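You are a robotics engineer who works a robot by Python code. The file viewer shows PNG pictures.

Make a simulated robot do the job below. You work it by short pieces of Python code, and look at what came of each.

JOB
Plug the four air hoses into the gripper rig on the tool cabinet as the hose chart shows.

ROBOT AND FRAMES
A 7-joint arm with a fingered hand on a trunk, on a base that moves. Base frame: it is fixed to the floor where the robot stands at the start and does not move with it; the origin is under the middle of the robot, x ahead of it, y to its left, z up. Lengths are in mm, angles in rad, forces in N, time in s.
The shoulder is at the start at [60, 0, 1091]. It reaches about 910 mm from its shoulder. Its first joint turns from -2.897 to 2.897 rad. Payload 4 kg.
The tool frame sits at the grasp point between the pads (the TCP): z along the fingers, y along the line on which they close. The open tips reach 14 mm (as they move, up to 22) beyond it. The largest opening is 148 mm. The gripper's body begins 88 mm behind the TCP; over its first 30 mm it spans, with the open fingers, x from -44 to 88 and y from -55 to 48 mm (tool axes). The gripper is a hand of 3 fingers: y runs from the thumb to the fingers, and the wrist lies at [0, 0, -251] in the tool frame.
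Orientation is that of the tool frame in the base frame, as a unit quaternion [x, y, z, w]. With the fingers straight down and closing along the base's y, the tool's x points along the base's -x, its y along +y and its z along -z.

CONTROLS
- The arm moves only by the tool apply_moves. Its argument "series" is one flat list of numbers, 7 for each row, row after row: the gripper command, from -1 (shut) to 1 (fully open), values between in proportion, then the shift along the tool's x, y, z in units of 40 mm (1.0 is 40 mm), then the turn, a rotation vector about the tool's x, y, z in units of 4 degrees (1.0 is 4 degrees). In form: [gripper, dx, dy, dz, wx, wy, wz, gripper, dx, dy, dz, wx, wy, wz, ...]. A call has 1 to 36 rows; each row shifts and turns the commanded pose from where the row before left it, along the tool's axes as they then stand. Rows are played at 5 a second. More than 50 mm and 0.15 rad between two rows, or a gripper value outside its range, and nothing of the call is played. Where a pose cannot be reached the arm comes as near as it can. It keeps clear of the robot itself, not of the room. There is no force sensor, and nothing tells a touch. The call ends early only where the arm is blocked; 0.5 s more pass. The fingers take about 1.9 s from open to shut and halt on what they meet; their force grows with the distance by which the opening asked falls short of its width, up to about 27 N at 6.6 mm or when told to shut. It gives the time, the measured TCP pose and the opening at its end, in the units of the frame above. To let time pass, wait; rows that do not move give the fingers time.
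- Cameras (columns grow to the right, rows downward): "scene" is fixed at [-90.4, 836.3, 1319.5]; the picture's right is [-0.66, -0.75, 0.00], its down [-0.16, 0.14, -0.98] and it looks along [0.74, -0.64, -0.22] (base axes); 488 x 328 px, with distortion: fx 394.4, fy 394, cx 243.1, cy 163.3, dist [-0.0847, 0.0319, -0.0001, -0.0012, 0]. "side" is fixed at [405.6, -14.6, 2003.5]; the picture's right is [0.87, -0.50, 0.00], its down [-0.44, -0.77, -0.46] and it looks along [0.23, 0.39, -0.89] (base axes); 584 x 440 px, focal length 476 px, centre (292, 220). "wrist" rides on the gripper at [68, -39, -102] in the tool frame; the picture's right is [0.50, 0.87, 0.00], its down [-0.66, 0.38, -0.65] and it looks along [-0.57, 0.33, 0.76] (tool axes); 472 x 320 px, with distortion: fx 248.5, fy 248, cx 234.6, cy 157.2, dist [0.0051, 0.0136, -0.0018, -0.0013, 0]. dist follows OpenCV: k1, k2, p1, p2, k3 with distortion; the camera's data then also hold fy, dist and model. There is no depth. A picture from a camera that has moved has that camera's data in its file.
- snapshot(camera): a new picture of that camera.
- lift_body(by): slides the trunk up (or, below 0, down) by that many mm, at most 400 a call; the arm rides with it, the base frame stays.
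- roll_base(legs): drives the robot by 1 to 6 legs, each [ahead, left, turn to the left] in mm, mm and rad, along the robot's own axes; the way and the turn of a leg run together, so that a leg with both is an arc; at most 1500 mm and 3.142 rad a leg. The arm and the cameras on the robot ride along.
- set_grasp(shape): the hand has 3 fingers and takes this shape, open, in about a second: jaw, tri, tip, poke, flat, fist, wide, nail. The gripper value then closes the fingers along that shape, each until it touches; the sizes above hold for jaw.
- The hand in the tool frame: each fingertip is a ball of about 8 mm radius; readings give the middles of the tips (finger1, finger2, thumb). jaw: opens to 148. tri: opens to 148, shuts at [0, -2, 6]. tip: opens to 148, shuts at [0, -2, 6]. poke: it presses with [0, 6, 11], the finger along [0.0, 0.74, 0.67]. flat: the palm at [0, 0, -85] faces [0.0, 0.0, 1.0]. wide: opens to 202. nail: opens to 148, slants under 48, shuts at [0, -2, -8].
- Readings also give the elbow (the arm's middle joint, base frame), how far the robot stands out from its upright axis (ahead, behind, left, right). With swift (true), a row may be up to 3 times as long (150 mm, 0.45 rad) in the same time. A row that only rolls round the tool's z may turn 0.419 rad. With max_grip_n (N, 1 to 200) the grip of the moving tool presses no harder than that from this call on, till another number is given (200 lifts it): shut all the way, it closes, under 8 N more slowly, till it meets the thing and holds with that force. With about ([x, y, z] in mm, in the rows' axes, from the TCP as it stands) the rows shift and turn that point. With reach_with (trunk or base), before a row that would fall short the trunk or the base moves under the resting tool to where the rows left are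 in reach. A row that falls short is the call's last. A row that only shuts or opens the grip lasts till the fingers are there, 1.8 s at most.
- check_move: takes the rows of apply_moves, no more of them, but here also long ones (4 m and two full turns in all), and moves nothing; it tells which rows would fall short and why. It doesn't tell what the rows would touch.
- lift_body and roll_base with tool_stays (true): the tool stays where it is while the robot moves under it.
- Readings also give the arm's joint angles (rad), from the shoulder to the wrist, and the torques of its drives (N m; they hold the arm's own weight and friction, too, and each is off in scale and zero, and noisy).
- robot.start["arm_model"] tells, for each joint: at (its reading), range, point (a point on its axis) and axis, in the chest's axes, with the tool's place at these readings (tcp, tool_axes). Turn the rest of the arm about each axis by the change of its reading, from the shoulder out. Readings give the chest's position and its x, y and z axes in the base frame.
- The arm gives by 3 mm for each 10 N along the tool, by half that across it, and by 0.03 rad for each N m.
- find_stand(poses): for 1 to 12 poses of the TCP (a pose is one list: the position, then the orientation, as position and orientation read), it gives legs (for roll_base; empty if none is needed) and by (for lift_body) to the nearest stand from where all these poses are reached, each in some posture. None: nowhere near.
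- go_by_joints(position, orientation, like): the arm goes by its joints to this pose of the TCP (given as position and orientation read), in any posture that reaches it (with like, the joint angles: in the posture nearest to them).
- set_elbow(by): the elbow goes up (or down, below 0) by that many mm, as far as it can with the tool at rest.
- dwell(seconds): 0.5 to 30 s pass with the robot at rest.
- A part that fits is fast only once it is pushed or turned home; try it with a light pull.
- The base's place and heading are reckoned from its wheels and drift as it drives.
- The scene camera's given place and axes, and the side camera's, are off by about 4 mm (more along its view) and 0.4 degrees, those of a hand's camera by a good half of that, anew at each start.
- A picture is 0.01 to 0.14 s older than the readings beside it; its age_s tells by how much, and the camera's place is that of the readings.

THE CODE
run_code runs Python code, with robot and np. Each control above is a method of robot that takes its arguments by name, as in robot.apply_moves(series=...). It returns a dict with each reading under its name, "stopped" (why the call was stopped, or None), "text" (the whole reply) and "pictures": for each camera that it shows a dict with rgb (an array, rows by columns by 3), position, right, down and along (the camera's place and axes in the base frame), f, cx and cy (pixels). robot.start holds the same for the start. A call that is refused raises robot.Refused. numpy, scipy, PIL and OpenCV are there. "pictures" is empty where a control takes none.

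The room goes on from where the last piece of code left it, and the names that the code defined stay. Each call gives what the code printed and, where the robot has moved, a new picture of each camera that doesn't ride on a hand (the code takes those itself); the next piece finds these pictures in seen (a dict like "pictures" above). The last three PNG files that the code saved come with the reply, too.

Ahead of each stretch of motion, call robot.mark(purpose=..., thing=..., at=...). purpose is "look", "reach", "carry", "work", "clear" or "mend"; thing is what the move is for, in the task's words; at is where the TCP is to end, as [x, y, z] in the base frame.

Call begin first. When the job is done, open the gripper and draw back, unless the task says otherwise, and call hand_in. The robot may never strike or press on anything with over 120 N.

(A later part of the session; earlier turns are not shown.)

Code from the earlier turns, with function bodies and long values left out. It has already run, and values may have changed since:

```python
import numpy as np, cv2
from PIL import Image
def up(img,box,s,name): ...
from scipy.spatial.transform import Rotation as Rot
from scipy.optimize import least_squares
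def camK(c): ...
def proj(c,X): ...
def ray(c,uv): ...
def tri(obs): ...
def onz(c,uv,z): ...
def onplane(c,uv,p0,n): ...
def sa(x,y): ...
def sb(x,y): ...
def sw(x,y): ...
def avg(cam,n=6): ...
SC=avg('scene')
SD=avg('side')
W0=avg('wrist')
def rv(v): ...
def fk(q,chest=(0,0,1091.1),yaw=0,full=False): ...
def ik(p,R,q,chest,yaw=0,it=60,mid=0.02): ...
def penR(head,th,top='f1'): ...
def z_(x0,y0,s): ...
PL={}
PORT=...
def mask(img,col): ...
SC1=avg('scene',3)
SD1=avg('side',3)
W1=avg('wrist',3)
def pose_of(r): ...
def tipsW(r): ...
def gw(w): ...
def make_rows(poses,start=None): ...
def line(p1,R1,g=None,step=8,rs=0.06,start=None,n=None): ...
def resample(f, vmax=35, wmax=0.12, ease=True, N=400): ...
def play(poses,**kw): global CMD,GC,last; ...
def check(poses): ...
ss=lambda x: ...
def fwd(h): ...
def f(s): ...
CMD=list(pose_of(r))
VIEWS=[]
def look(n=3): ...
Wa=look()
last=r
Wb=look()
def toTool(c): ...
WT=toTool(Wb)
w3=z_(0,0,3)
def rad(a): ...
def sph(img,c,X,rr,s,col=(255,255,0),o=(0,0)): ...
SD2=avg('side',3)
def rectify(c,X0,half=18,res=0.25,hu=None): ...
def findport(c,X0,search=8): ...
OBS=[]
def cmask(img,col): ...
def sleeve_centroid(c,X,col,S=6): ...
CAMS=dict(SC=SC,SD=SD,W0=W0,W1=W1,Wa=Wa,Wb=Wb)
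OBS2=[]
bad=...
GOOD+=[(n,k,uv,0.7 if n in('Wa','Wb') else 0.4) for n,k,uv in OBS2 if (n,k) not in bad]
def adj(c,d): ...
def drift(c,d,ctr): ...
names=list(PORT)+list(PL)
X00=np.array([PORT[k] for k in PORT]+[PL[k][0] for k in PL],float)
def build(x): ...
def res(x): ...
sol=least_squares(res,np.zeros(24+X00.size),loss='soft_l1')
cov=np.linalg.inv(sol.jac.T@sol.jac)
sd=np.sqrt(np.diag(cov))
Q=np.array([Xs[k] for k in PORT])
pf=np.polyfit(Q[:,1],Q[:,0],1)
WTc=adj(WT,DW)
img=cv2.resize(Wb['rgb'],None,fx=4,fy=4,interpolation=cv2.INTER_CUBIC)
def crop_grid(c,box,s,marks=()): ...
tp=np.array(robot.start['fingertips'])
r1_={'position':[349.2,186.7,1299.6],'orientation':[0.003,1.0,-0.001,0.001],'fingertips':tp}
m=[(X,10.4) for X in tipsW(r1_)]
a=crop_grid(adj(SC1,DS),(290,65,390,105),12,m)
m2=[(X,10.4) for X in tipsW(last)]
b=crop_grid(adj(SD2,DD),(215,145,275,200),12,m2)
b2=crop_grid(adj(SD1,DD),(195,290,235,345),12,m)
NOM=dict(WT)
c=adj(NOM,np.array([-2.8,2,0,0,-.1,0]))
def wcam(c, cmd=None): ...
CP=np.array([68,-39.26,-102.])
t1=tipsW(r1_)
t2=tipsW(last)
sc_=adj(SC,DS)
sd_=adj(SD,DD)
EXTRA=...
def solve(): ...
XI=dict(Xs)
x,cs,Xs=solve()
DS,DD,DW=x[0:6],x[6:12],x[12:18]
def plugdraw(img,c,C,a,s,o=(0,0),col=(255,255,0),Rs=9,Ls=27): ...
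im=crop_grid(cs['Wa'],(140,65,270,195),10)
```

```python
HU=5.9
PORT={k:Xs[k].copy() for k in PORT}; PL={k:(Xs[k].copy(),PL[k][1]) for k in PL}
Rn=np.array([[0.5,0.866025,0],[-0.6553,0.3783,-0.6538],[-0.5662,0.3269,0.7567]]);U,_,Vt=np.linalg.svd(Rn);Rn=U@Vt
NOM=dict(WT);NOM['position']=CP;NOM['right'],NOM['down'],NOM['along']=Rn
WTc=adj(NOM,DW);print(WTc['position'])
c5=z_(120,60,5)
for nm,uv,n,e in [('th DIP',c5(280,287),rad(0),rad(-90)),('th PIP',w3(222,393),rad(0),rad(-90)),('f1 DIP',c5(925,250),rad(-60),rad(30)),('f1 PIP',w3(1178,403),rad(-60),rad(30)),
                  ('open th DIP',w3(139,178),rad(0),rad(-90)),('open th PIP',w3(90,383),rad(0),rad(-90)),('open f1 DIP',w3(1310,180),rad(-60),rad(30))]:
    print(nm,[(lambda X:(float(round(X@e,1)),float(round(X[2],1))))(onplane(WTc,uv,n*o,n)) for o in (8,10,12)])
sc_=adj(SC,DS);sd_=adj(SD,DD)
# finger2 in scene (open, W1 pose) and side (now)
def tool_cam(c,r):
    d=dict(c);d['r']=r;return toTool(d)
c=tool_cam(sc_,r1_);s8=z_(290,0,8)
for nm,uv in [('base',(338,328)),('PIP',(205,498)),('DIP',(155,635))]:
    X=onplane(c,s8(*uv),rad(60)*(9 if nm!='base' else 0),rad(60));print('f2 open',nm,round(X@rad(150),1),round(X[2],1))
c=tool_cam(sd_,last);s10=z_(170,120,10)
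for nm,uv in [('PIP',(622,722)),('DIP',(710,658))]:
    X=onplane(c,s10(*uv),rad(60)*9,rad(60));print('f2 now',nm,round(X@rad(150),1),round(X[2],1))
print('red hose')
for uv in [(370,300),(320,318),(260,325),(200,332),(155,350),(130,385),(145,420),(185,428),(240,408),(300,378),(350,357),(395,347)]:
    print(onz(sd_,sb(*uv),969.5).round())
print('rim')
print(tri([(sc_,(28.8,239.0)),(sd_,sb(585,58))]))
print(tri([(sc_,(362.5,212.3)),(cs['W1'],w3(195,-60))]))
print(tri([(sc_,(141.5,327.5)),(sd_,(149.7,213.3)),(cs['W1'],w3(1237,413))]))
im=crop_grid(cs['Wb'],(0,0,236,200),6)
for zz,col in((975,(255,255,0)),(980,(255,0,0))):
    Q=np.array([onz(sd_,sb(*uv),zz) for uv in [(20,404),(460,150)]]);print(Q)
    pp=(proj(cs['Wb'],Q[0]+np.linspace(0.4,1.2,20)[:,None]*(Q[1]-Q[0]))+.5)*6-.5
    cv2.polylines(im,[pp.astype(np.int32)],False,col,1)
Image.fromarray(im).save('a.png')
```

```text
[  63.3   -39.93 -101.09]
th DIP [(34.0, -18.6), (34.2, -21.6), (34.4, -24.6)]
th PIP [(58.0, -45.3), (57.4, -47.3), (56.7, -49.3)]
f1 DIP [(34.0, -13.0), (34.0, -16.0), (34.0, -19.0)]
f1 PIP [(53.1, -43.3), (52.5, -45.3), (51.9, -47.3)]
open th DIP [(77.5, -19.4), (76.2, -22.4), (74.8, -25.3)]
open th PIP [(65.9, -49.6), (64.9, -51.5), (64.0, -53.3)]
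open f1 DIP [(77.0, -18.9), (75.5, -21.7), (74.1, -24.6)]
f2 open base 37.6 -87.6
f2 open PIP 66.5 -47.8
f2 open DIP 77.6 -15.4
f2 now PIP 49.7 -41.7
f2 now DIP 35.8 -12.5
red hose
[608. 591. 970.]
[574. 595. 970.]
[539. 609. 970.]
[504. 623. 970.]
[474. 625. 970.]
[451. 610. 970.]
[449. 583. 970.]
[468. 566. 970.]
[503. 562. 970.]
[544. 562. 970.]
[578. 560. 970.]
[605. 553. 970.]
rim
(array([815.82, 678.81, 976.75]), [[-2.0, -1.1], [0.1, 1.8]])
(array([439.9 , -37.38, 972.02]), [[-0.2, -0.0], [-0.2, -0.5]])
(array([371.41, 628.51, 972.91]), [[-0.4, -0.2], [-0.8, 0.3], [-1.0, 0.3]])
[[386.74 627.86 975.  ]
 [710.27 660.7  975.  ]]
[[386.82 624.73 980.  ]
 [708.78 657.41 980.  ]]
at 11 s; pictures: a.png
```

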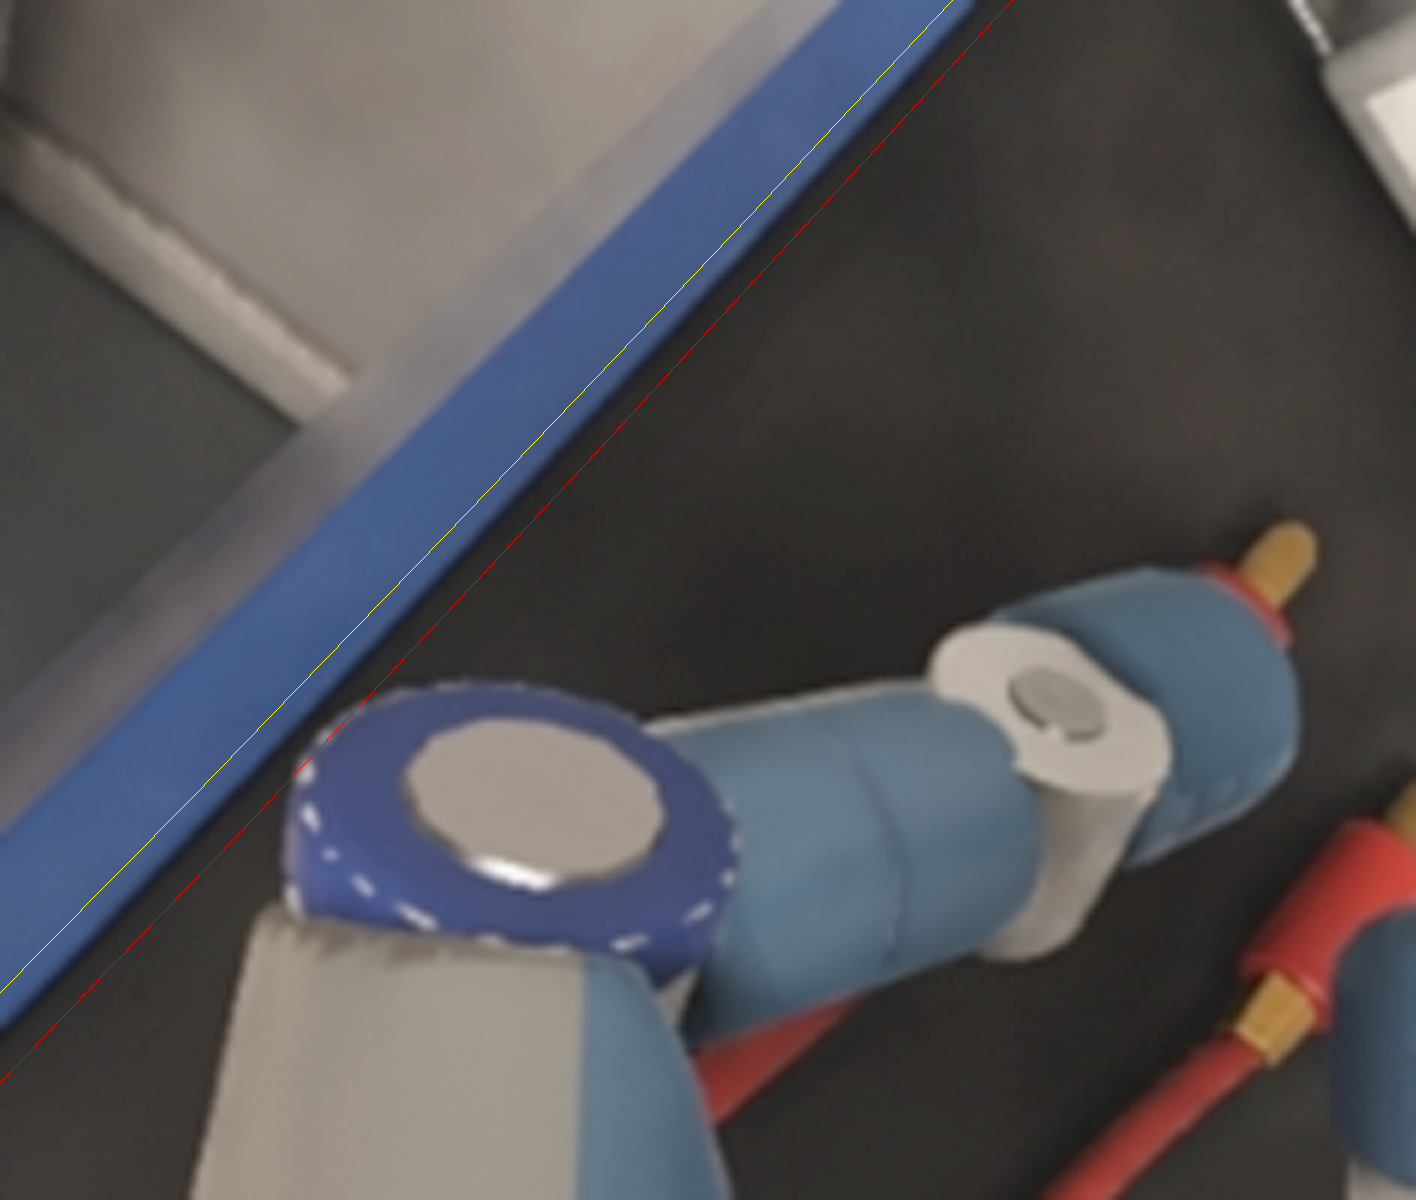

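```python
TH=38
def look(n=3):
    c=avg('wrist',n); c['r']=last; c=wcam(c); c['cmd']=[CMD[0].copy(),CMD[1].copy()]; c['raw']=dict(c); VIEWS.append(c); return adj(c,DW)
C1,h1=PL['r1']; h1=1.0
Rg=penR(h1,TH); lf=fwd(h1+90)
# finger2 tip target in the gap, 14 mm above its final height
f2w=C1-7*fwd(h1)-19.5*lf; f2w[2]=975.5+14
f2t=np.array([-0.866*35,0.5*35,9])
robot.mark(purpose='reach',thing='red hose plug',at=(f2w-Rg@f2t-[0,0,14]).tolist())
r=play(line(f2w-Rg@f2t,Rg,g=gw(62),n=5))
r=robot.dwell(seconds=0.5);last=r;print(r['grip_width'],r['fingertips'],r['position']);print(tipsW(r))
Wc=look()
im=crop_grid(Wc,(60,20,400,280),4,[(X,8) for X in tipsW(r)])
for k in('r1','r2'): plugdraw(im,Wc,PL[k][0],fwd(PL[k][1]),4,(60,20),Rs=8,Ls=26)
Image.fromarray(im).save('a.png')
def sideview(box,s,name,n=3,marks=()):
    c=adj(avg('side',n),DD);Image.fromarray(crop_grid(c,box,s,marks)).save(name);return c
def sceneview(box,s,name,n=3,marks=()):
    c=adj(avg('scene',n),DS);Image.fromarray(crop_grid(c,box,s,marks)).save(name);return c
sideview((170,130,300,240),9,'b.png');
```

```text
t 12.2 p [ 628.7  601.  1007.1] err [-1.62  1.04 -1.73] rot err deg [ 0.03  0.06 -0.16] w 60.4
 tips [[33.2, 19.4, 6.2], [-32.6, 19.7, 6.2], [0.5, -38.7, 5.5]] q [-0.902, 0.656, -0.141, 1.789, 1.559, -0.515, 0.098] tq [-0.41, -16.94, -1.02, -4.98, -0.37, -0.51, 0.13]
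60.4 [[33.2, 19.4, 6.2], [-32.6, 19.7, 6.2], [0.5, -38.7, 5.5]] [628.8, 601.1, 1007.2]
[[ 657.33  601.29 1033.71]
 [ 622.93  567.69  988.8 ]
 [ 620.96  634.79  988.99]]
at 13 s; pictures: scene, side, a.png, b.png
```

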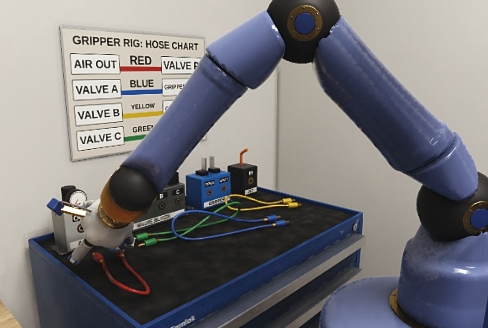

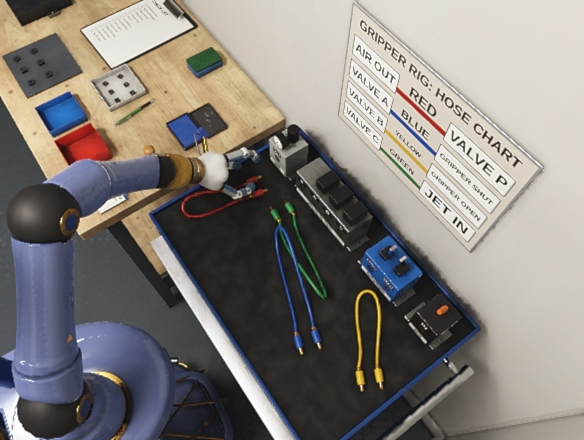

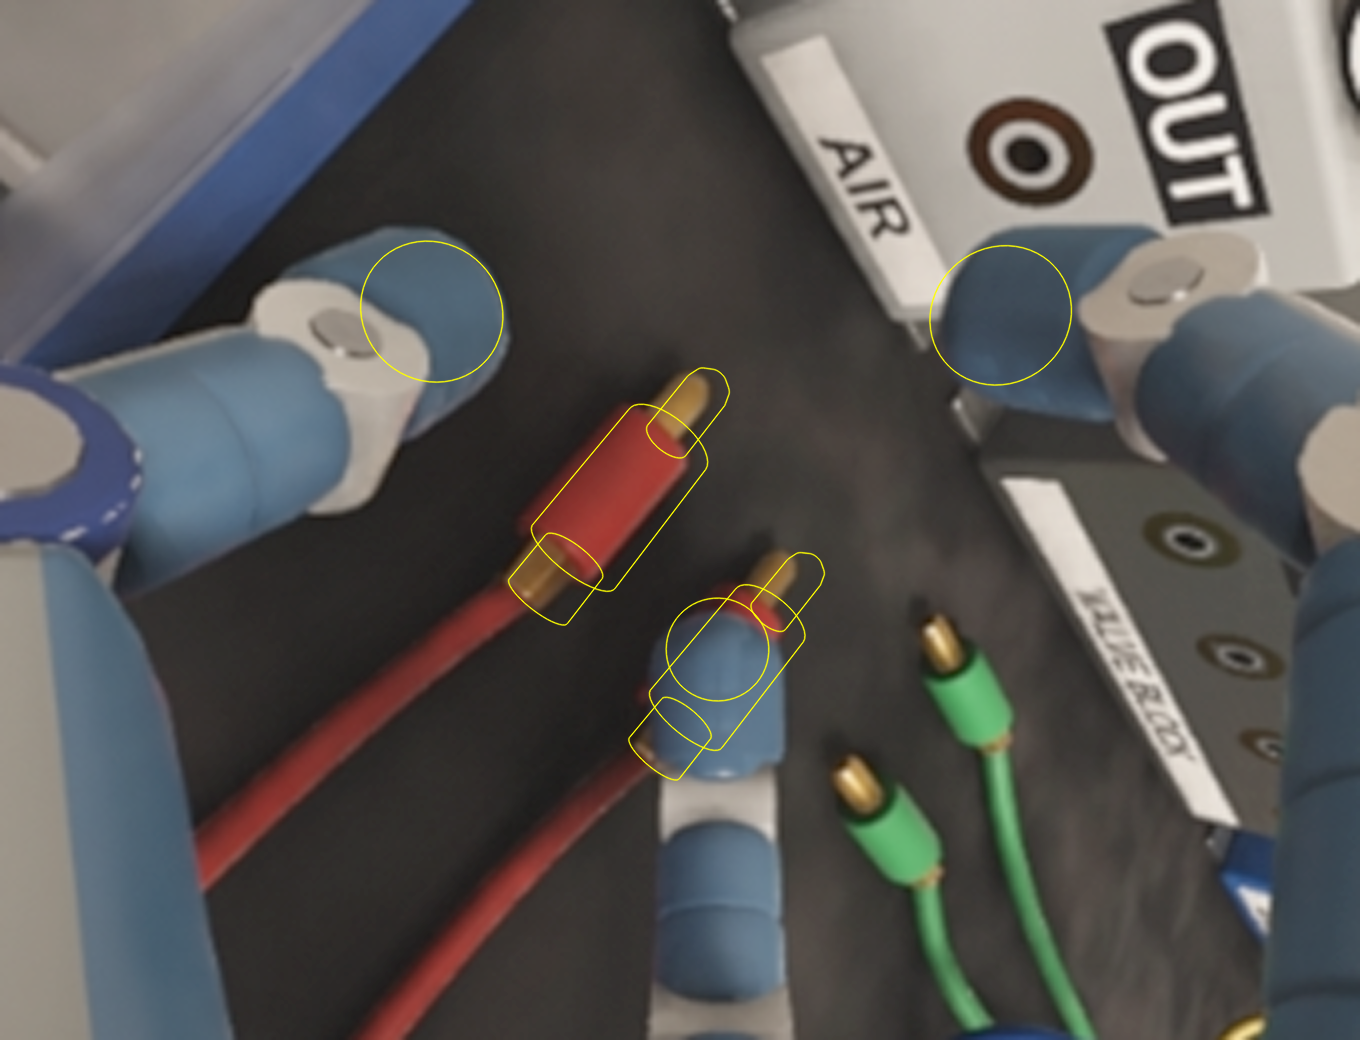

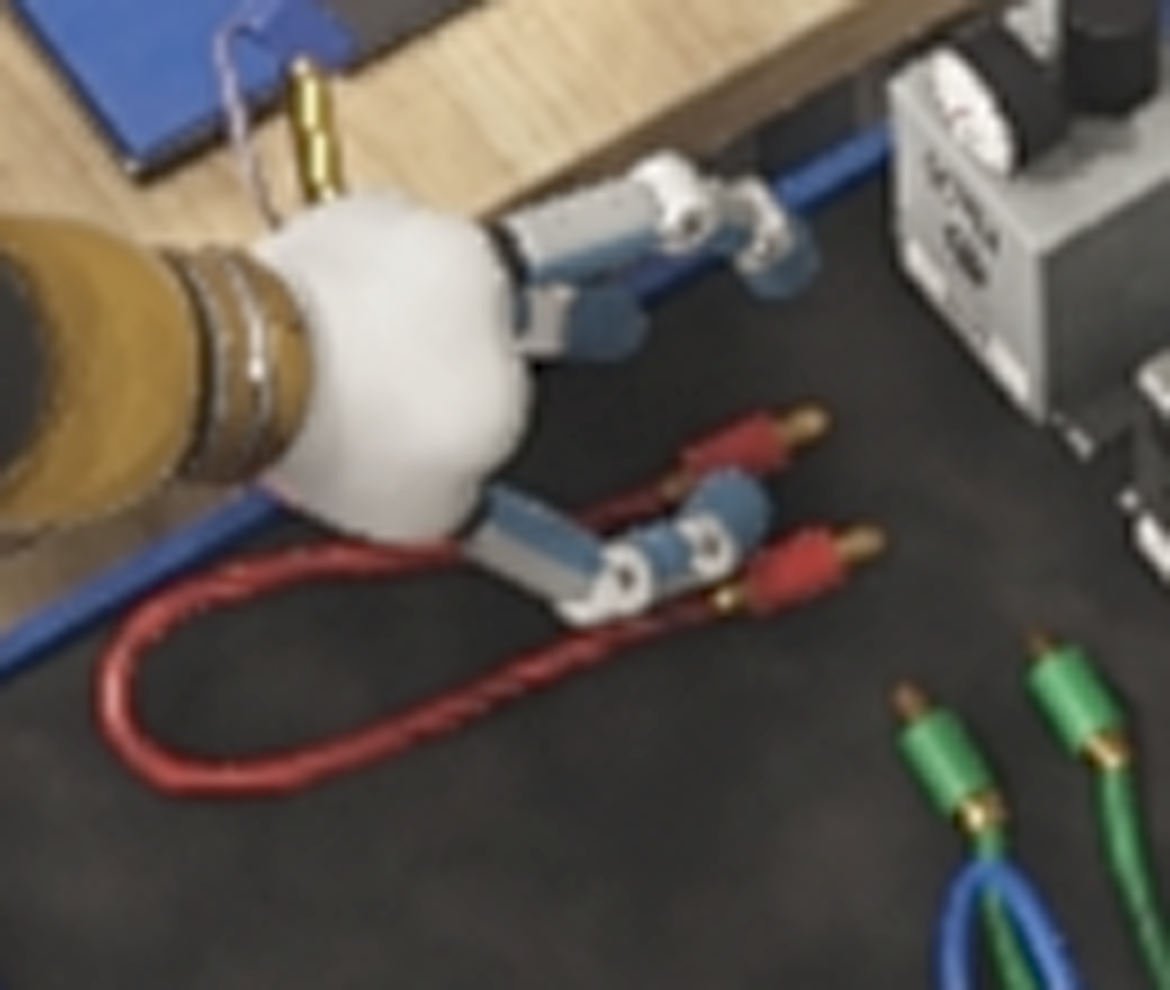

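```python
def refine(c,keys,prior=(0.7,0.12),verbose=True):
    ob=[]
    H,Wd=c['rgb'].shape[:2]
    for k in keys:
        uv0=proj(c,PORT[k])[0]
        if not(5<uv0[0]<Wd-5 and 5<uv0[1]<H-5): continue
        uv,X,sc=findport(c,PORT[k],search=4)
        if sc>0.82: ob.append((k,uv))
        if verbose: print('  port',k,round(sc,2),X-PORT[k])
    def res(d):
        cc=adj(c,d)
        return np.r_[np.concatenate([(proj(cc,PORT[k])[0]-uv)/0.3 for k,uv in ob]) if ob else [],d[:3]/prior[0],d[3:]/prior[1]]
    d=least_squares(res,np.zeros(6)).x
    cc=adj(c,d); cc['ports']=ob
    if verbose: print('  cam corr',cc['position']-c['position'],d[3:])
    return cc
def tcp_from_cam(c):
    K,d,Rc,t=camK(c);K,d,Rt,tt=camK(WTc)
    R=Rc.T@Rt; return t-R@tt,R
DIM=dict(Rs=8.,Ls=26.,Rn=3.5,Ln=15.)
def axis(h,pt): return fwd(h)*np.cos(np.radians(pt))+np.array([0,0,np.sin(np.radians(pt))])
def outline(c,C,a,D=None):
    D=D or DIM;Rs,Ls,Rn_,Ln=D['Rs'],D['Ls'],D['Rn'],D['Ln']
    e=np.array(c['position'])-C; ea=e@a; u=e-ea*a; du=np.linalg.norm(u);u/=du; v=np.cross(a,u)
    pts=[];nr=[];tag=[]
    def side(R_,ts,tg):
        k=R_/du
        for sg in(1,-1):
            n=k*u+sg*np.sqrt(1-k*k)*v
            for t in ts: pts.append(C+a*t+R_*n);nr.append(n);tag.append(tg)
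    side(Rs,np.linspace(-Ls/2+2,Ls/2-2,10),0)
    # near-side arcs of both ends
    for t,sg in((Ls/2,1),(-Ls/2,-1)):
        facing=(ea-t)*sg>0
        for ph in np.radians(np.linspace(-65,65,9)):
            if facing and sg>0 and abs(ph)<0: continue
            n=np.cos(ph)*u+np.sin(ph)*v
            pts.append(C+a*t+Rs*n);nr.append(sg*a);tag.append(1 if sg>0 else 2)
    hid=max(0,-(ea-Ls/2)/du)*np.sqrt(Rs**2-Rn_**2)
    side(Rn_,np.linspace(Ls/2+min(hid+1,Ln-Rn_-1),Ls/2+Ln-Rn_,5),3)
    cc=C+a*(Ls/2+Ln-Rn_);w=np.array(c['position'])-cc;w/=np.linalg.norm(w);f_=np.cross(v,w);f_*=np.sign(f_@a)
    for ph in np.radians(np.linspace(-60,60,7)):
        n=np.cos(ph)*f_+np.sin(ph)*v;pts.append(cc+Rn_*n);nr.append(n);tag.append(4)
    pts=np.array(pts);p=proj(c,pts);n2=proj(c,pts+0.3*np.array(nr))-p
    return p,n2/np.linalg.norm(n2,axis=1)[:,None],np.array(tag)
def edges(c,p,n,rng):
    im=c['rgb'].astype(np.float32);s=np.arange(-rng-1,rng+1.01,0.25)
    X=p[:,None,:]+s[None,:,None]*n[:,None,:]
    v=cv2.remap(im,X[...,0].astype(np.float32),X[...,1].astype(np.float32),cv2.INTER_CUBIC)
    v=np.sqrt(np.clip(v,0,255)+10)
    g=np.linalg.norm(v[:,4:]-v[:,:-4],axis=2);sm=s[2:-2]
    gw_=g*np.exp(-0.5*(sm/(rng*0.9))**2)
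    i=gw_.argmax(1)
    off=[]
    for j,k in enumerate(i):
        lo,hi=max(0,k-3),min(len(sm),k+4);ww=g[j,lo:hi]**3;off.append((ww*sm[lo:hi]).sum()/ww.sum())
    return np.array(off),g[np.arange(len(i)),i]
def occl(c,p,occ):
    m=np.zeros(len(p),bool)
    for X,rr in occ:
        d=(np.array(X)-c['position'])@c['along'];m|=np.linalg.norm(p-proj(c,X)[0],axis=1)<rr*c['f']/d+1.5
    return m
def fitplug(cams,x0,sig,occs=None,rngs=(5,3,2,1.5),dims=False,tags=None):
    # x: C(3), heading, pitch
    x0=np.array(x0,float);x=x0.copy();sig=np.array(sig,float);D=dict(DIM)
    for rng in rngs:
        tg=[]
        for i,c in enumerate(cams):
            p,n,t=outline(c,x[:3],axis(x[3],x[4]),D)
            sc=c['f']/((x[:3]-c['position'])@c['along'])
            off,g=edges(c,p,n,max(1.2,rng*min(1,sc)))
            ok=(g>0.5)
            if occs and occs[i]: ok&=~occl(c,p,occs[i])
            if tags: ok&=np.isin(t,tags)
            tg.append((p+off[:,None]*n,n,ok))
        def res(y):
            DD_=dict(zip(D,y[5:])) if dims else D
            r=[]
            for c,(q,n,ok) in zip(cams,tg):
                p,_,t=outline(c,y[:3],axis(y[3],y[4]),DD_)
                e=((p-q)*n).sum(1)[ok]/0.5
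                r+=list(np.sign(e)*np.sqrt(np.log1p(e*e)))
            return np.r_[r,(y[:5]-x0)/sig]
        s=least_squares(res,np.r_[x,list(D.values())] if dims else x)
        x=s.x[:5]
        if dims: D=dict(zip(D,s.x[5:]))
    sd=np.sqrt(np.diag(np.linalg.inv(s.jac.T@s.jac+1e-9*np.eye(len(s.x)))))
    return x,sd,tg,D
def showfit(c,x,tg=None,half=45,s=10,D=None,extra=None):
    uv=proj(c,x[:3]+axis(x[3],x[4])*8)[0];x0=int(max(0,uv[0]-half));y0=int(max(0,uv[1]-half))
    im=crop_grid(c,(x0,y0,x0+2*half,y0+2*half),s)
    p,n,t=outline(c,x[:3],axis(x[3],x[4]),D)
    for i,q in enumerate(p):
        cv2.circle(im,tuple(((q-[x0,y0]+.5)*s-.5).round().astype(int).tolist()),2,(255,255,0),-1)
        if tg is not None and tg[2][i]: cv2.circle(im,tuple(((tg[0][i]-[x0,y0]+.5)*s-.5).round().astype(int).tolist()),3,(0,255,255),1)
    if extra: extra(im,(x0,y0),s)
    o=np.zeros((2*half*s,2*half*s,3),np.uint8);o[:im.shape[0],:im.shape[1]]=im
    return o
Wc2=refine(Wc,['OUT','P','A'])
pt,Rt=tcp_from_cam(Wc2);print('tcp by ports',pt,'cmd',CMD[0],'read',last['position'],Wc['tcp'][0])
x,sd,tg,D=fitplug([Wc2,cs['Wa']],np.r_[PL['r1'][0],1,0],[3,3,1,5,1],dims=True);print(x,sd,D)
Image.fromarray(np.hstack([showfit(Wc2,x,tg[0],D=D,half=40,s=9),showfit(cs['Wa'],x,tg[1],D=D,half=30,s=12)])).save('a.png')
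```

```text
port OUT 0.99 [-0.15  1.41 -0.21]
  port P 0.95 [-0.17  1.68 -0.22]
  port A 0.91 [-0.16  1.58 -0.06]
  cam corr [-0.05 -1.04  0.27] [ 0.04 -0.02 -0.04]
tcp by ports [ 629.26  599.84 1008.06] cmd [ 630.32  599.96 1008.83] read [628.8, 601.1, 1007.2] [ 629.34  600.96 1007.76]
[632.64 588.57 969.84  -0.64   0.77] [0.24 0.21 0.4  0.47 0.83 0.07 0.26 0.09 0.31] {'Rs': np.float64(7.576140119975669), 'Ls': np.float64(27.302080783722857), 'Rn': np.float64(3.6345778595486338), 'Ln': np.float64(15.09168834588385)}
at 13 s; pictures: a.png
```

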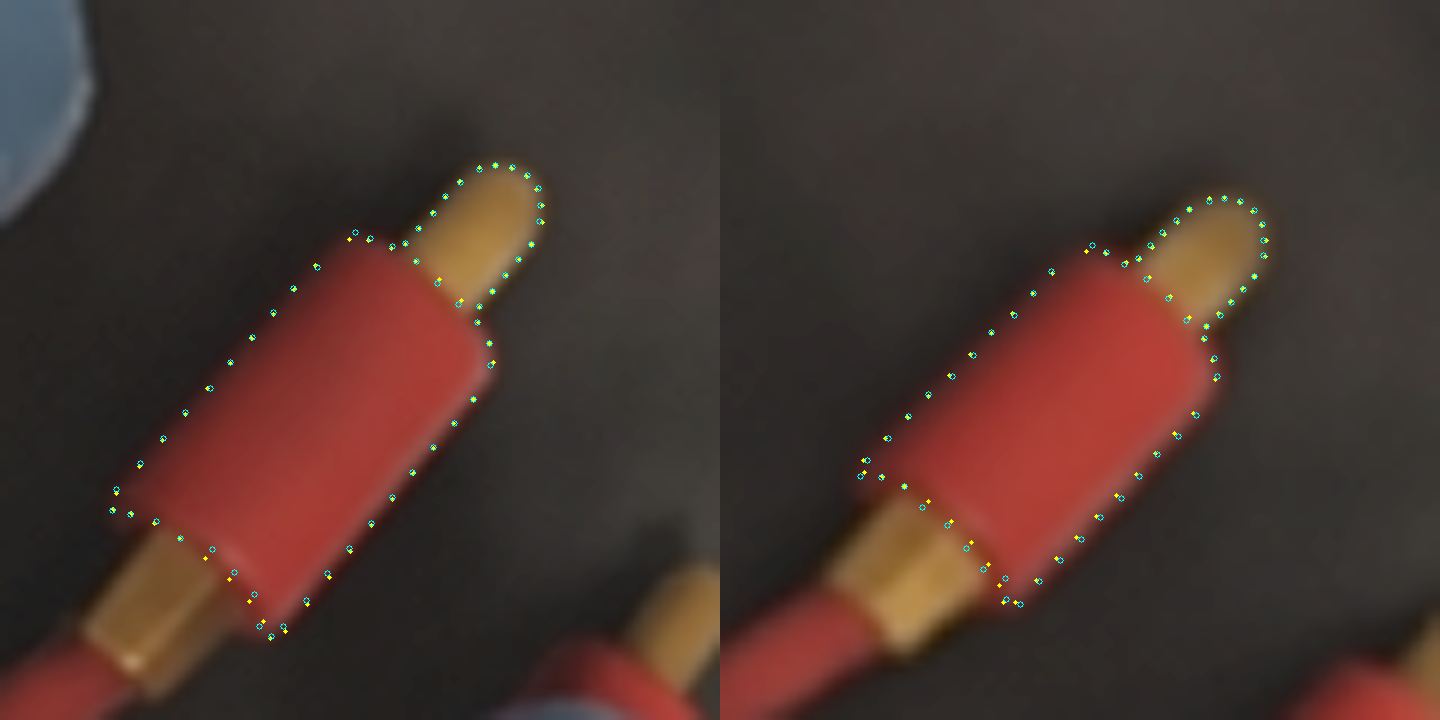

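```python
DIM=dict(Rs=7.5,Ls=27.,Rn=3.6,Ln=15.)
sc_=adj(SC,DS);sd_=adj(SD,DD)
tl=[]
for k,cams in [('r1',[Wc2,cs['Wa'],sd_,cs['W1']]),('r2',[cs['Wa'],sd_,cs['W1']]),('g1',[Wc2,cs['Wb'],cs['Wa'],sd_,sc_]),('g2',[Wc2,cs['Wa'],sd_,sc_]),('b1',[sd_,sc_,cs['W1'],cs['W0']]),('b2',[sd_,sc_,cs['W1'],cs['W0']]),('y1',[sd_,sc_,cs['W1'],cs['W0']]),('y2',[sd_,sc_,cs['W1'],cs['W0']])]:
    X=PL[k][0].copy();X[2]=971
    x,sd,tg,D=fitplug(cams,np.r_[X,PL[k][1],0],[3,3,3,5,1],rngs=(4,3,2,2,1.5,1.5))
    print(k,x,sd);PL[k]=(x[:3].copy(),x[3])
    tl.append(cv2.resize(showfit(cams[0],x,tg[0],half=30 if cams[0] is not sd_ else 15,s=12),(360,360)))
Image.fromarray(np.vstack([np.hstack(tl[:4]),np.hstack(tl[4:])])).save('a.png')
```

```text
r1 [631.92 589.39 971.33  -0.76   0.81] [0.12 0.1  0.18 0.28 0.39]
r2 [627.68 549.31 971.67  -3.11  -1.51] [0.16 0.12 0.2  0.41 0.52]
g1 [678.62 473.15 969.52  90.13   1.08] [0.15 0.2  0.17 0.38 0.37]
g2 [638.82 473.68 969.59  90.66   0.18] [0.13 0.2  0.18 0.39 0.46]
b1 [ 571.38  170.06  970.51 -102.24    0.34] [0.19 0.16 0.28 0.66 0.73]
b2 [ 532.54  179.64  970.69 -104.71    0.19] [0.17 0.17 0.28 0.62 0.72]
y1 [ 643.5    35.7   970.01 -112.64   -0.3 ] [0.22 0.16 0.31 0.72 0.75]
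y2 [ 606.53   51.27  970.82 -114.57   -0.34] [0.21 0.17 0.3  0.72 0.76]
at 13 s; pictures: a.png
```

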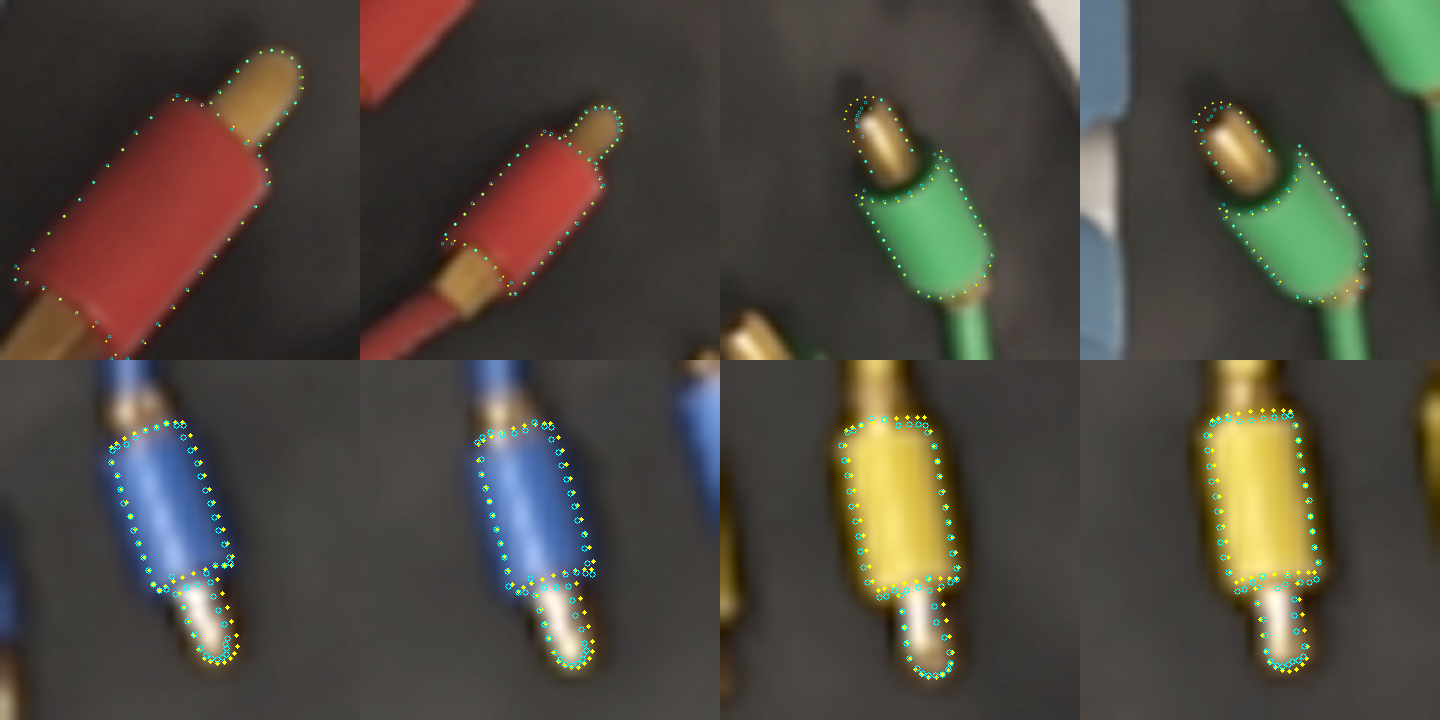

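```python
OFF=np.array([1.0,0.1,0.7])   # command minus true
Rg=penR(-0.5,TH)
p1=np.array([631.9,602.5,991.4])+OFF
p2=np.array([627.9,595.0,983.2])+OFF
ps=line(p1,Rg,g=gw(62),n=4)
for s,w_ in zip((.2,.4,.6,.8,1,1),(56,50,44,38,32,26)):
    ps.append((p1+(p2-p1)*s,Rg,gw(w_)))
ps.append((p2,Rg,-1))
r=play(ps)
print(tipsW(r))
Wd_=look()
im=crop_grid(Wd_,(140,50,340,230),6,[(X,8) for X in tipsW(r)])
Image.fromarray(im).save('a.png')
sideview((200,150,290,225),12,'b.png');
```

```text
t 16.2 p [629.7 595.4 984.6] err [0.8 0.3 0.7] rot err deg [ 0.07 -0.02 -0.06] w 10.5
 tips [[10.0, 5.4, 5.8], [-12.9, 8.7, 5.7], [0.5, -14.5, 6.8]] q [-0.908, 0.707, -0.15, 1.792, 1.501, -0.527, 0.199] tq [-0.54, -16.88, -0.6, -4.85, -0.27, -0.52, 0.06]
[[641.27 595.6  989.99]
 [629.86 581.42 975.7 ]
 [630.99 608.21 975.06]]
at 16 s; pictures: scene, side, a.png, b.png
```

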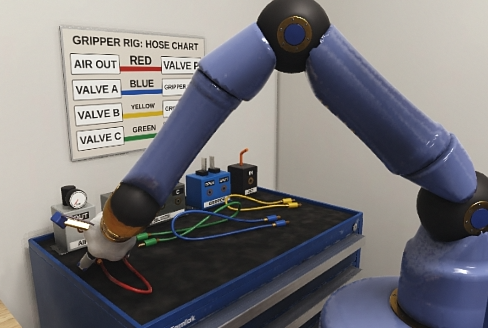

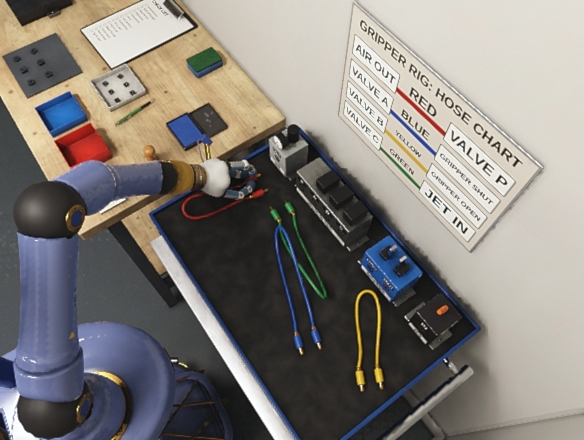

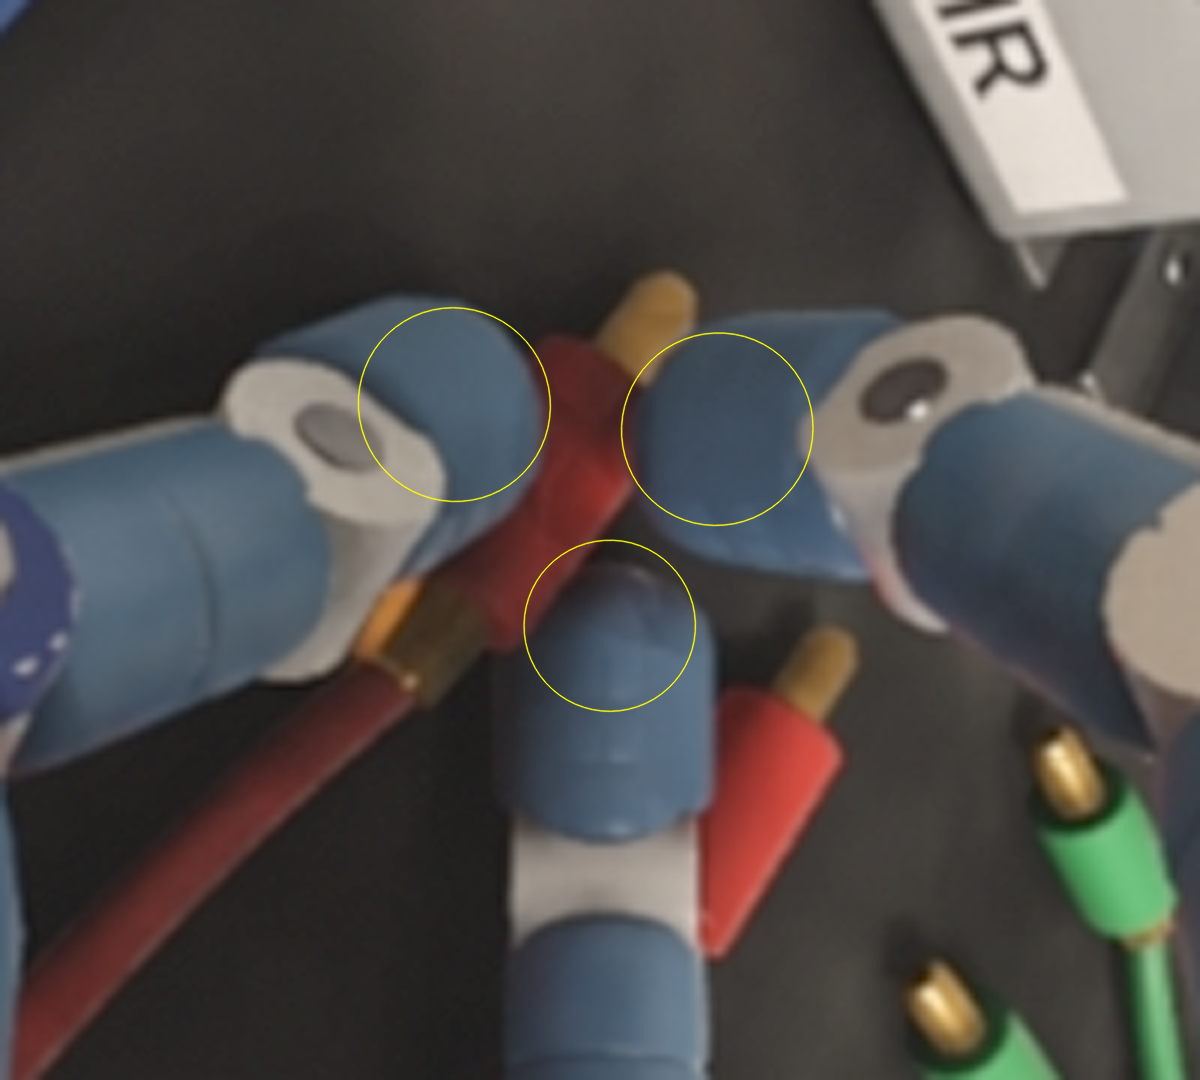

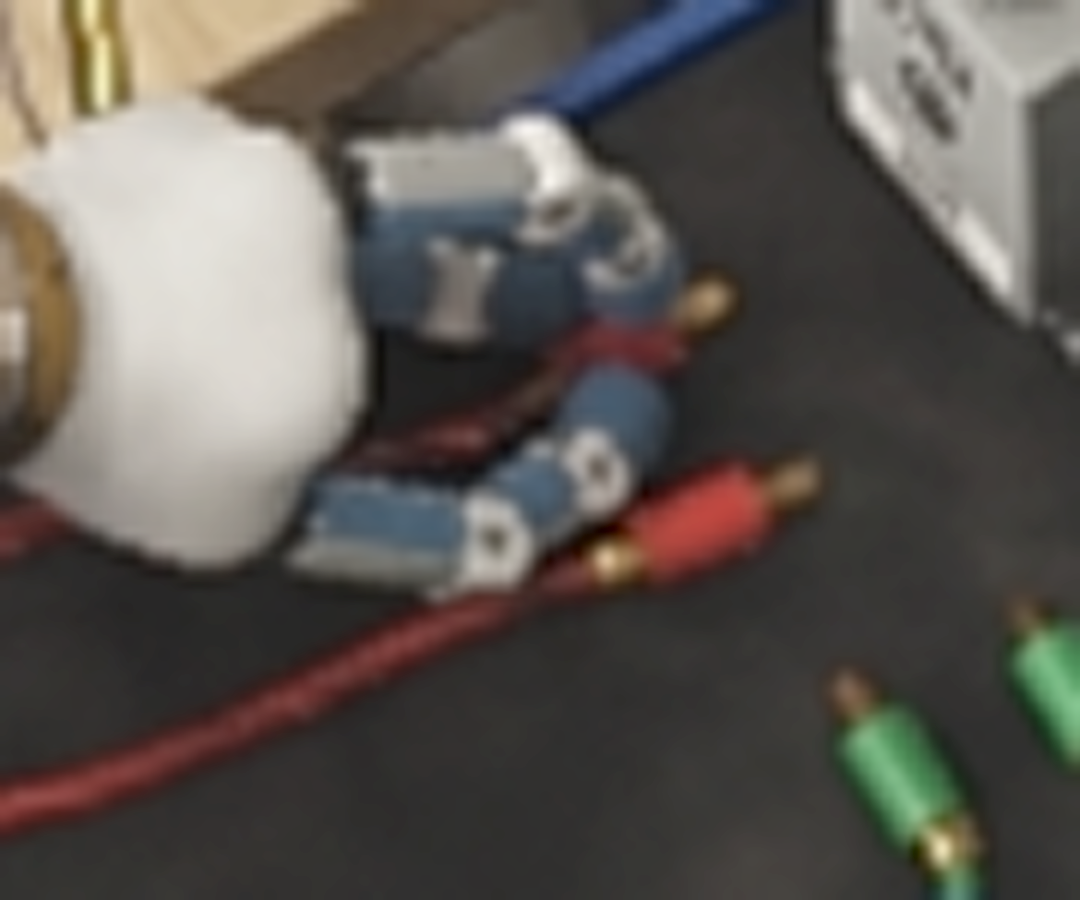

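```python
Wd2=refine(Wd_,['OUT','P','A'])
pt,Rt=tcp_from_cam(Wd2);print('tcp',pt,'cmd',CMD[0])
def occ_of(c,tips):
    p,R=tcp_from_cam(c);o=[]
    for t,a in zip(tips,(30,150,-90)):
        t=np.array(t);d=0.66*rad(a)+np.array([0,0,-0.75])
        for s in (2,8,14,20): o.append((R@(t+d*s)+p,10.5))
    return o
oc=occ_of(Wd2,last['fingertips'])
x,sd,tg,D=fitplug([Wd2],[632.5,594,970.5,0,0],[3,3,0.5,8,2],occs=[[o for i,o in enumerate(oc) if i//4!=1]],rngs=(6,4,3,2,1.5));print(x,sd)
print(np.array(last['fingertips'])@Rt.T+pt)
Image.fromarray(showfit(Wd2,x,tg[0])).save('a.png')
```

```text
port OUT 0.99 [-0.08  0.78  0.81]
  port P 0.59 [ 0.81 -7.87 -3.06]
  port A 0.47 [-1.66 16.06  1.16]
  cam corr [-0.39 -0.38 -0.43] [ 0.05  0.03 -0.01]
tcp [629.17 594.45 983.91] cmd [628.9 595.1 983.9]
[632.64 594.1  970.6    1.93   1.75] [0.34 0.35 0.47 0.5  0.59]
[[640.74 594.66 989.28]
 [629.31 580.47 975.02]
 [630.44 607.25 974.35]]
at 16 s; pictures: a.png
```

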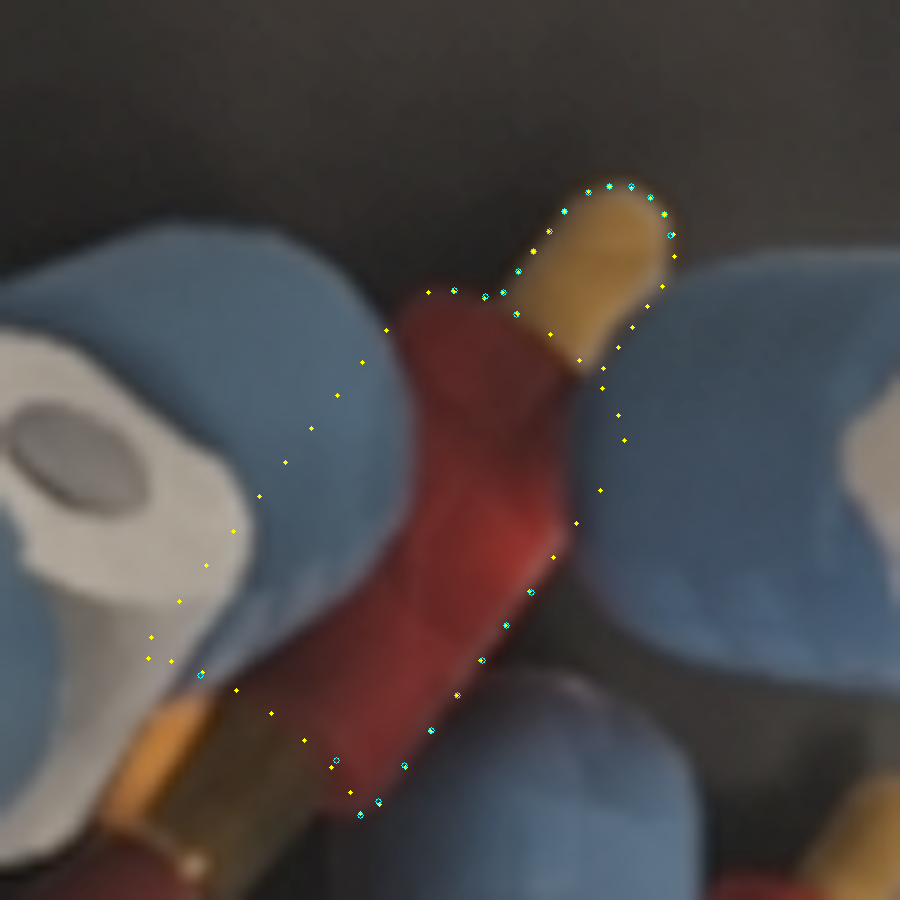

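```python
robot.mark(purpose='mend',thing='red hose plug',at=[623.4,594.4,981.4])
p0=CMD[0].copy();p3=p0+np.array([-5.5,-0.3,-2.6])
ps=[(p0,Rg,gw(26)),(p0+[-3,0,-0.5],Rg,gw(26)),(p3+[0,0,1],Rg,gw(26)),(p3,Rg,gw(18)),(p3,Rg,-1)]
r=play(ps)
We=refine(look(),['OUT']);pt,Rt=tcp_from_cam(We);print('tcp',pt,'cmd',CMD[0])
oc=occ_of(We,last['fingertips'])
x,sd,tg,D=fitplug([We],[632.5,594,970.5,2,0],[3,3,0.5,8,2],occs=[[o for i,o in enumerate(oc) if i//4!=1]],rngs=(6,4,3,2,1.5));print(x,sd)
print(np.array(last['fingertips'])@Rt.T+pt)
Image.fromarray(showfit(We,x,tg[0])).save('a.png')
```

```text
t 18.3 p [622.5 595.4 980.3] err [-0.9  0.6 -1. ] rot err deg [ 0.07 -0.02 -0.06] w 12.3
 tips [[8.3, 3.4, 5.9], [-14.9, 8.8, 6.5], [-0.4, -17.0, 5.6]] q [-0.918, 0.705, -0.15, 1.812, 1.482, -0.534, 0.229] tq [-0.43, -16.72, -0.86, -4.63, -0.31, -0.59, 0.08]
  port OUT 0.99 [-0.05  0.5   0.33]
  cam corr [-0.19 -0.27 -0.16] [ 0.03  0.01 -0.01]
tcp [621.98 594.78 980.77] cmd [623.4 594.8 981.3]
[633.39 594.15 970.61   2.51   1.37] [0.36 0.33 0.46 0.48 0.5 ]
[[632.12 595.89 984.13]
 [621.71 579.71 970.07]
 [621.08 609.31 970.35]]
at 18 s; pictures: scene, side, a.png
```

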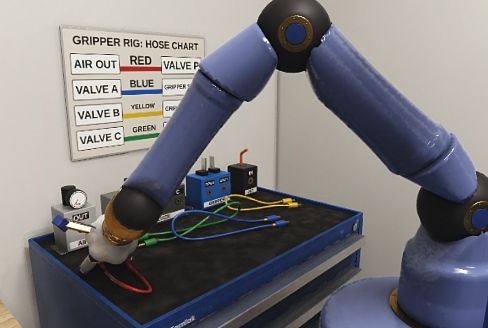

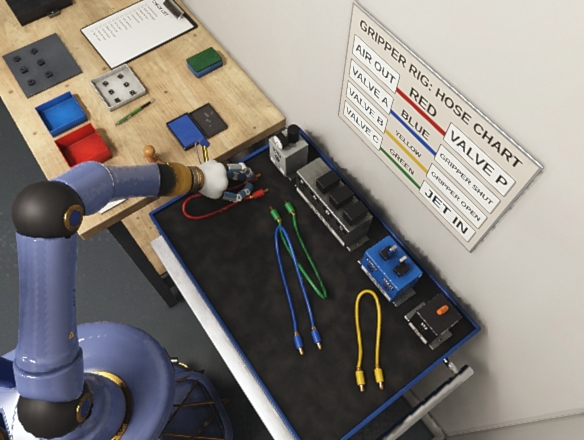

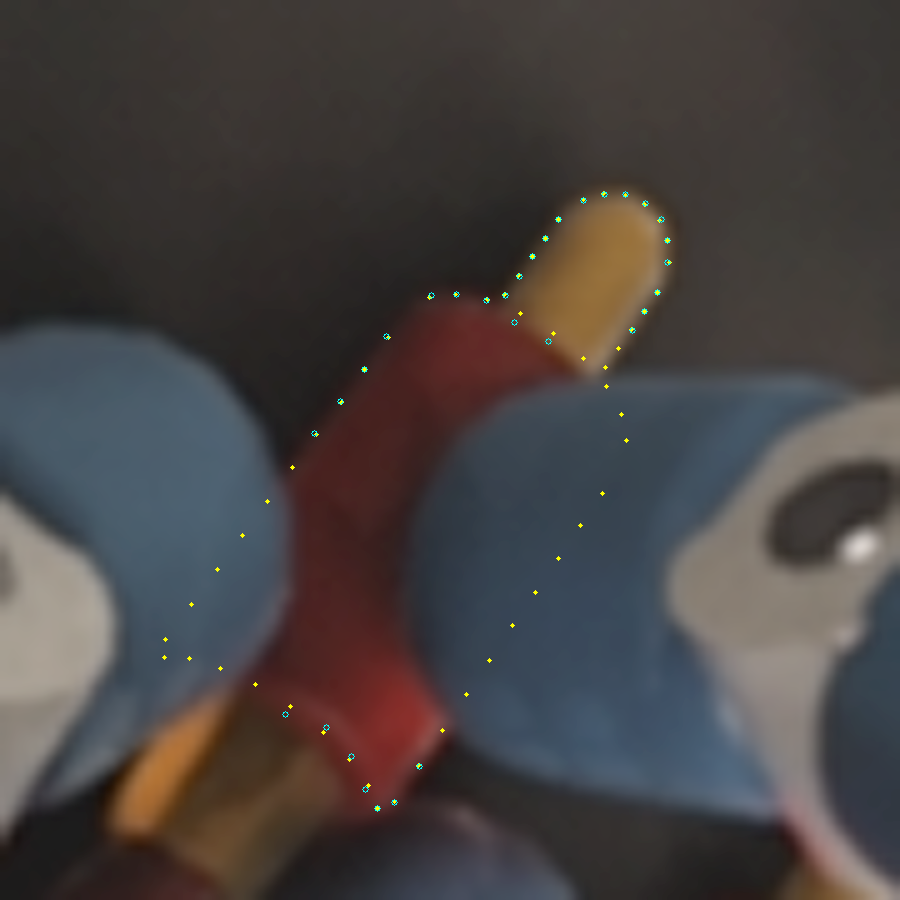

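```python
def inhand(c,x):
    p,R=tcp_from_cam(c); a=axis(x[3],x[4]); return R.T@(x[:3]-p),R.T@a
HC,HA=inhand(We,x);print(HC,HA)
TIPL=DIM['Ls']/2+DIM['Ln']
UIN=fwd(HU)
def align(R,a_t,target):
    a=R@a_t;w=np.cross(a,target);s=np.linalg.norm(w)
    return rv(w/s*np.arcsin(s))@R if s>1e-9 else R
def pose_for(port,gap,R,HC,HA):
    return PORT[port]-UIN*gap-R@(HC+HA*TIPL)
Ri=rv([0,0,np.radians(HU-x[3])])@CMD[1]
pi_=pose_for('OUT',12,Ri,HC,HA)+OFF
robot.mark(purpose='carry',thing='red hose plug to AIR OUT',at=pose_for('OUT',-15,Ri,HC,HA).tolist())
p0,R0=CMD
def f(s):
    d=pi_-p0
    return p0+np.array([d[0]*s*s,d[1]*s*s,d[2]*(1-(1-s)**2)]),R0@rv(Rot.from_matrix(R0.T@Ri).as_rotvec()*ss(s)),-1
r=play(resample(f,vmax=9))
Wf=refine(look(),['OUT']);pt,Rt=tcp_from_cam(Wf);print('tcp',pt,'cmd',CMD[0])
def predict(c,HC,HA):
    p,R=tcp_from_cam(c);a=R@HA
    return np.r_[R@HC+p,np.degrees(np.arctan2(a[1],a[0])),np.degrees(np.arcsin(a[2]))]
xp=predict(Wf,HC,HA);print(xp)
Image.fromarray(showfit(Wf,xp,half=60,s=9)).save('a.png')
sideview((220,120,310,210),11,'b.png');sceneview((40,180,150,280),10,'c.png');
```

```text
[-1.1  -0.04 15.24] [0.58 0.27 0.77]
t 20.6 p [ 660.1  587.6 1020.5] err [ 1.11 -0.13 -1.43] rot err deg [-0.03  0.15 -0.09] w 0.1
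 tips [[3.3, 4.3, 6.3], [-7.1, 3.0, 4.7], [0.2, -5.6, 6.1]] q [-0.831, 0.653, -0.147, 1.745, 1.557, -0.442, 0.01] tq [-0.62, -17.31, -0.88, -5.23, -0.37, -0.49, 0.13]
  port OUT 0.98 [-0.03  0.3   0.53]
  cam corr [-0.23 -0.11 -0.19] [0.02 0.02 0.  ]
tcp [ 659.43  586.79 1020.07] cmd [ 658.99  587.73 1021.93]
[ 670.82  586.8  1009.89    5.75    1.25]
at 21 s; pictures: scene, side, a.png, b.png, c.png
```

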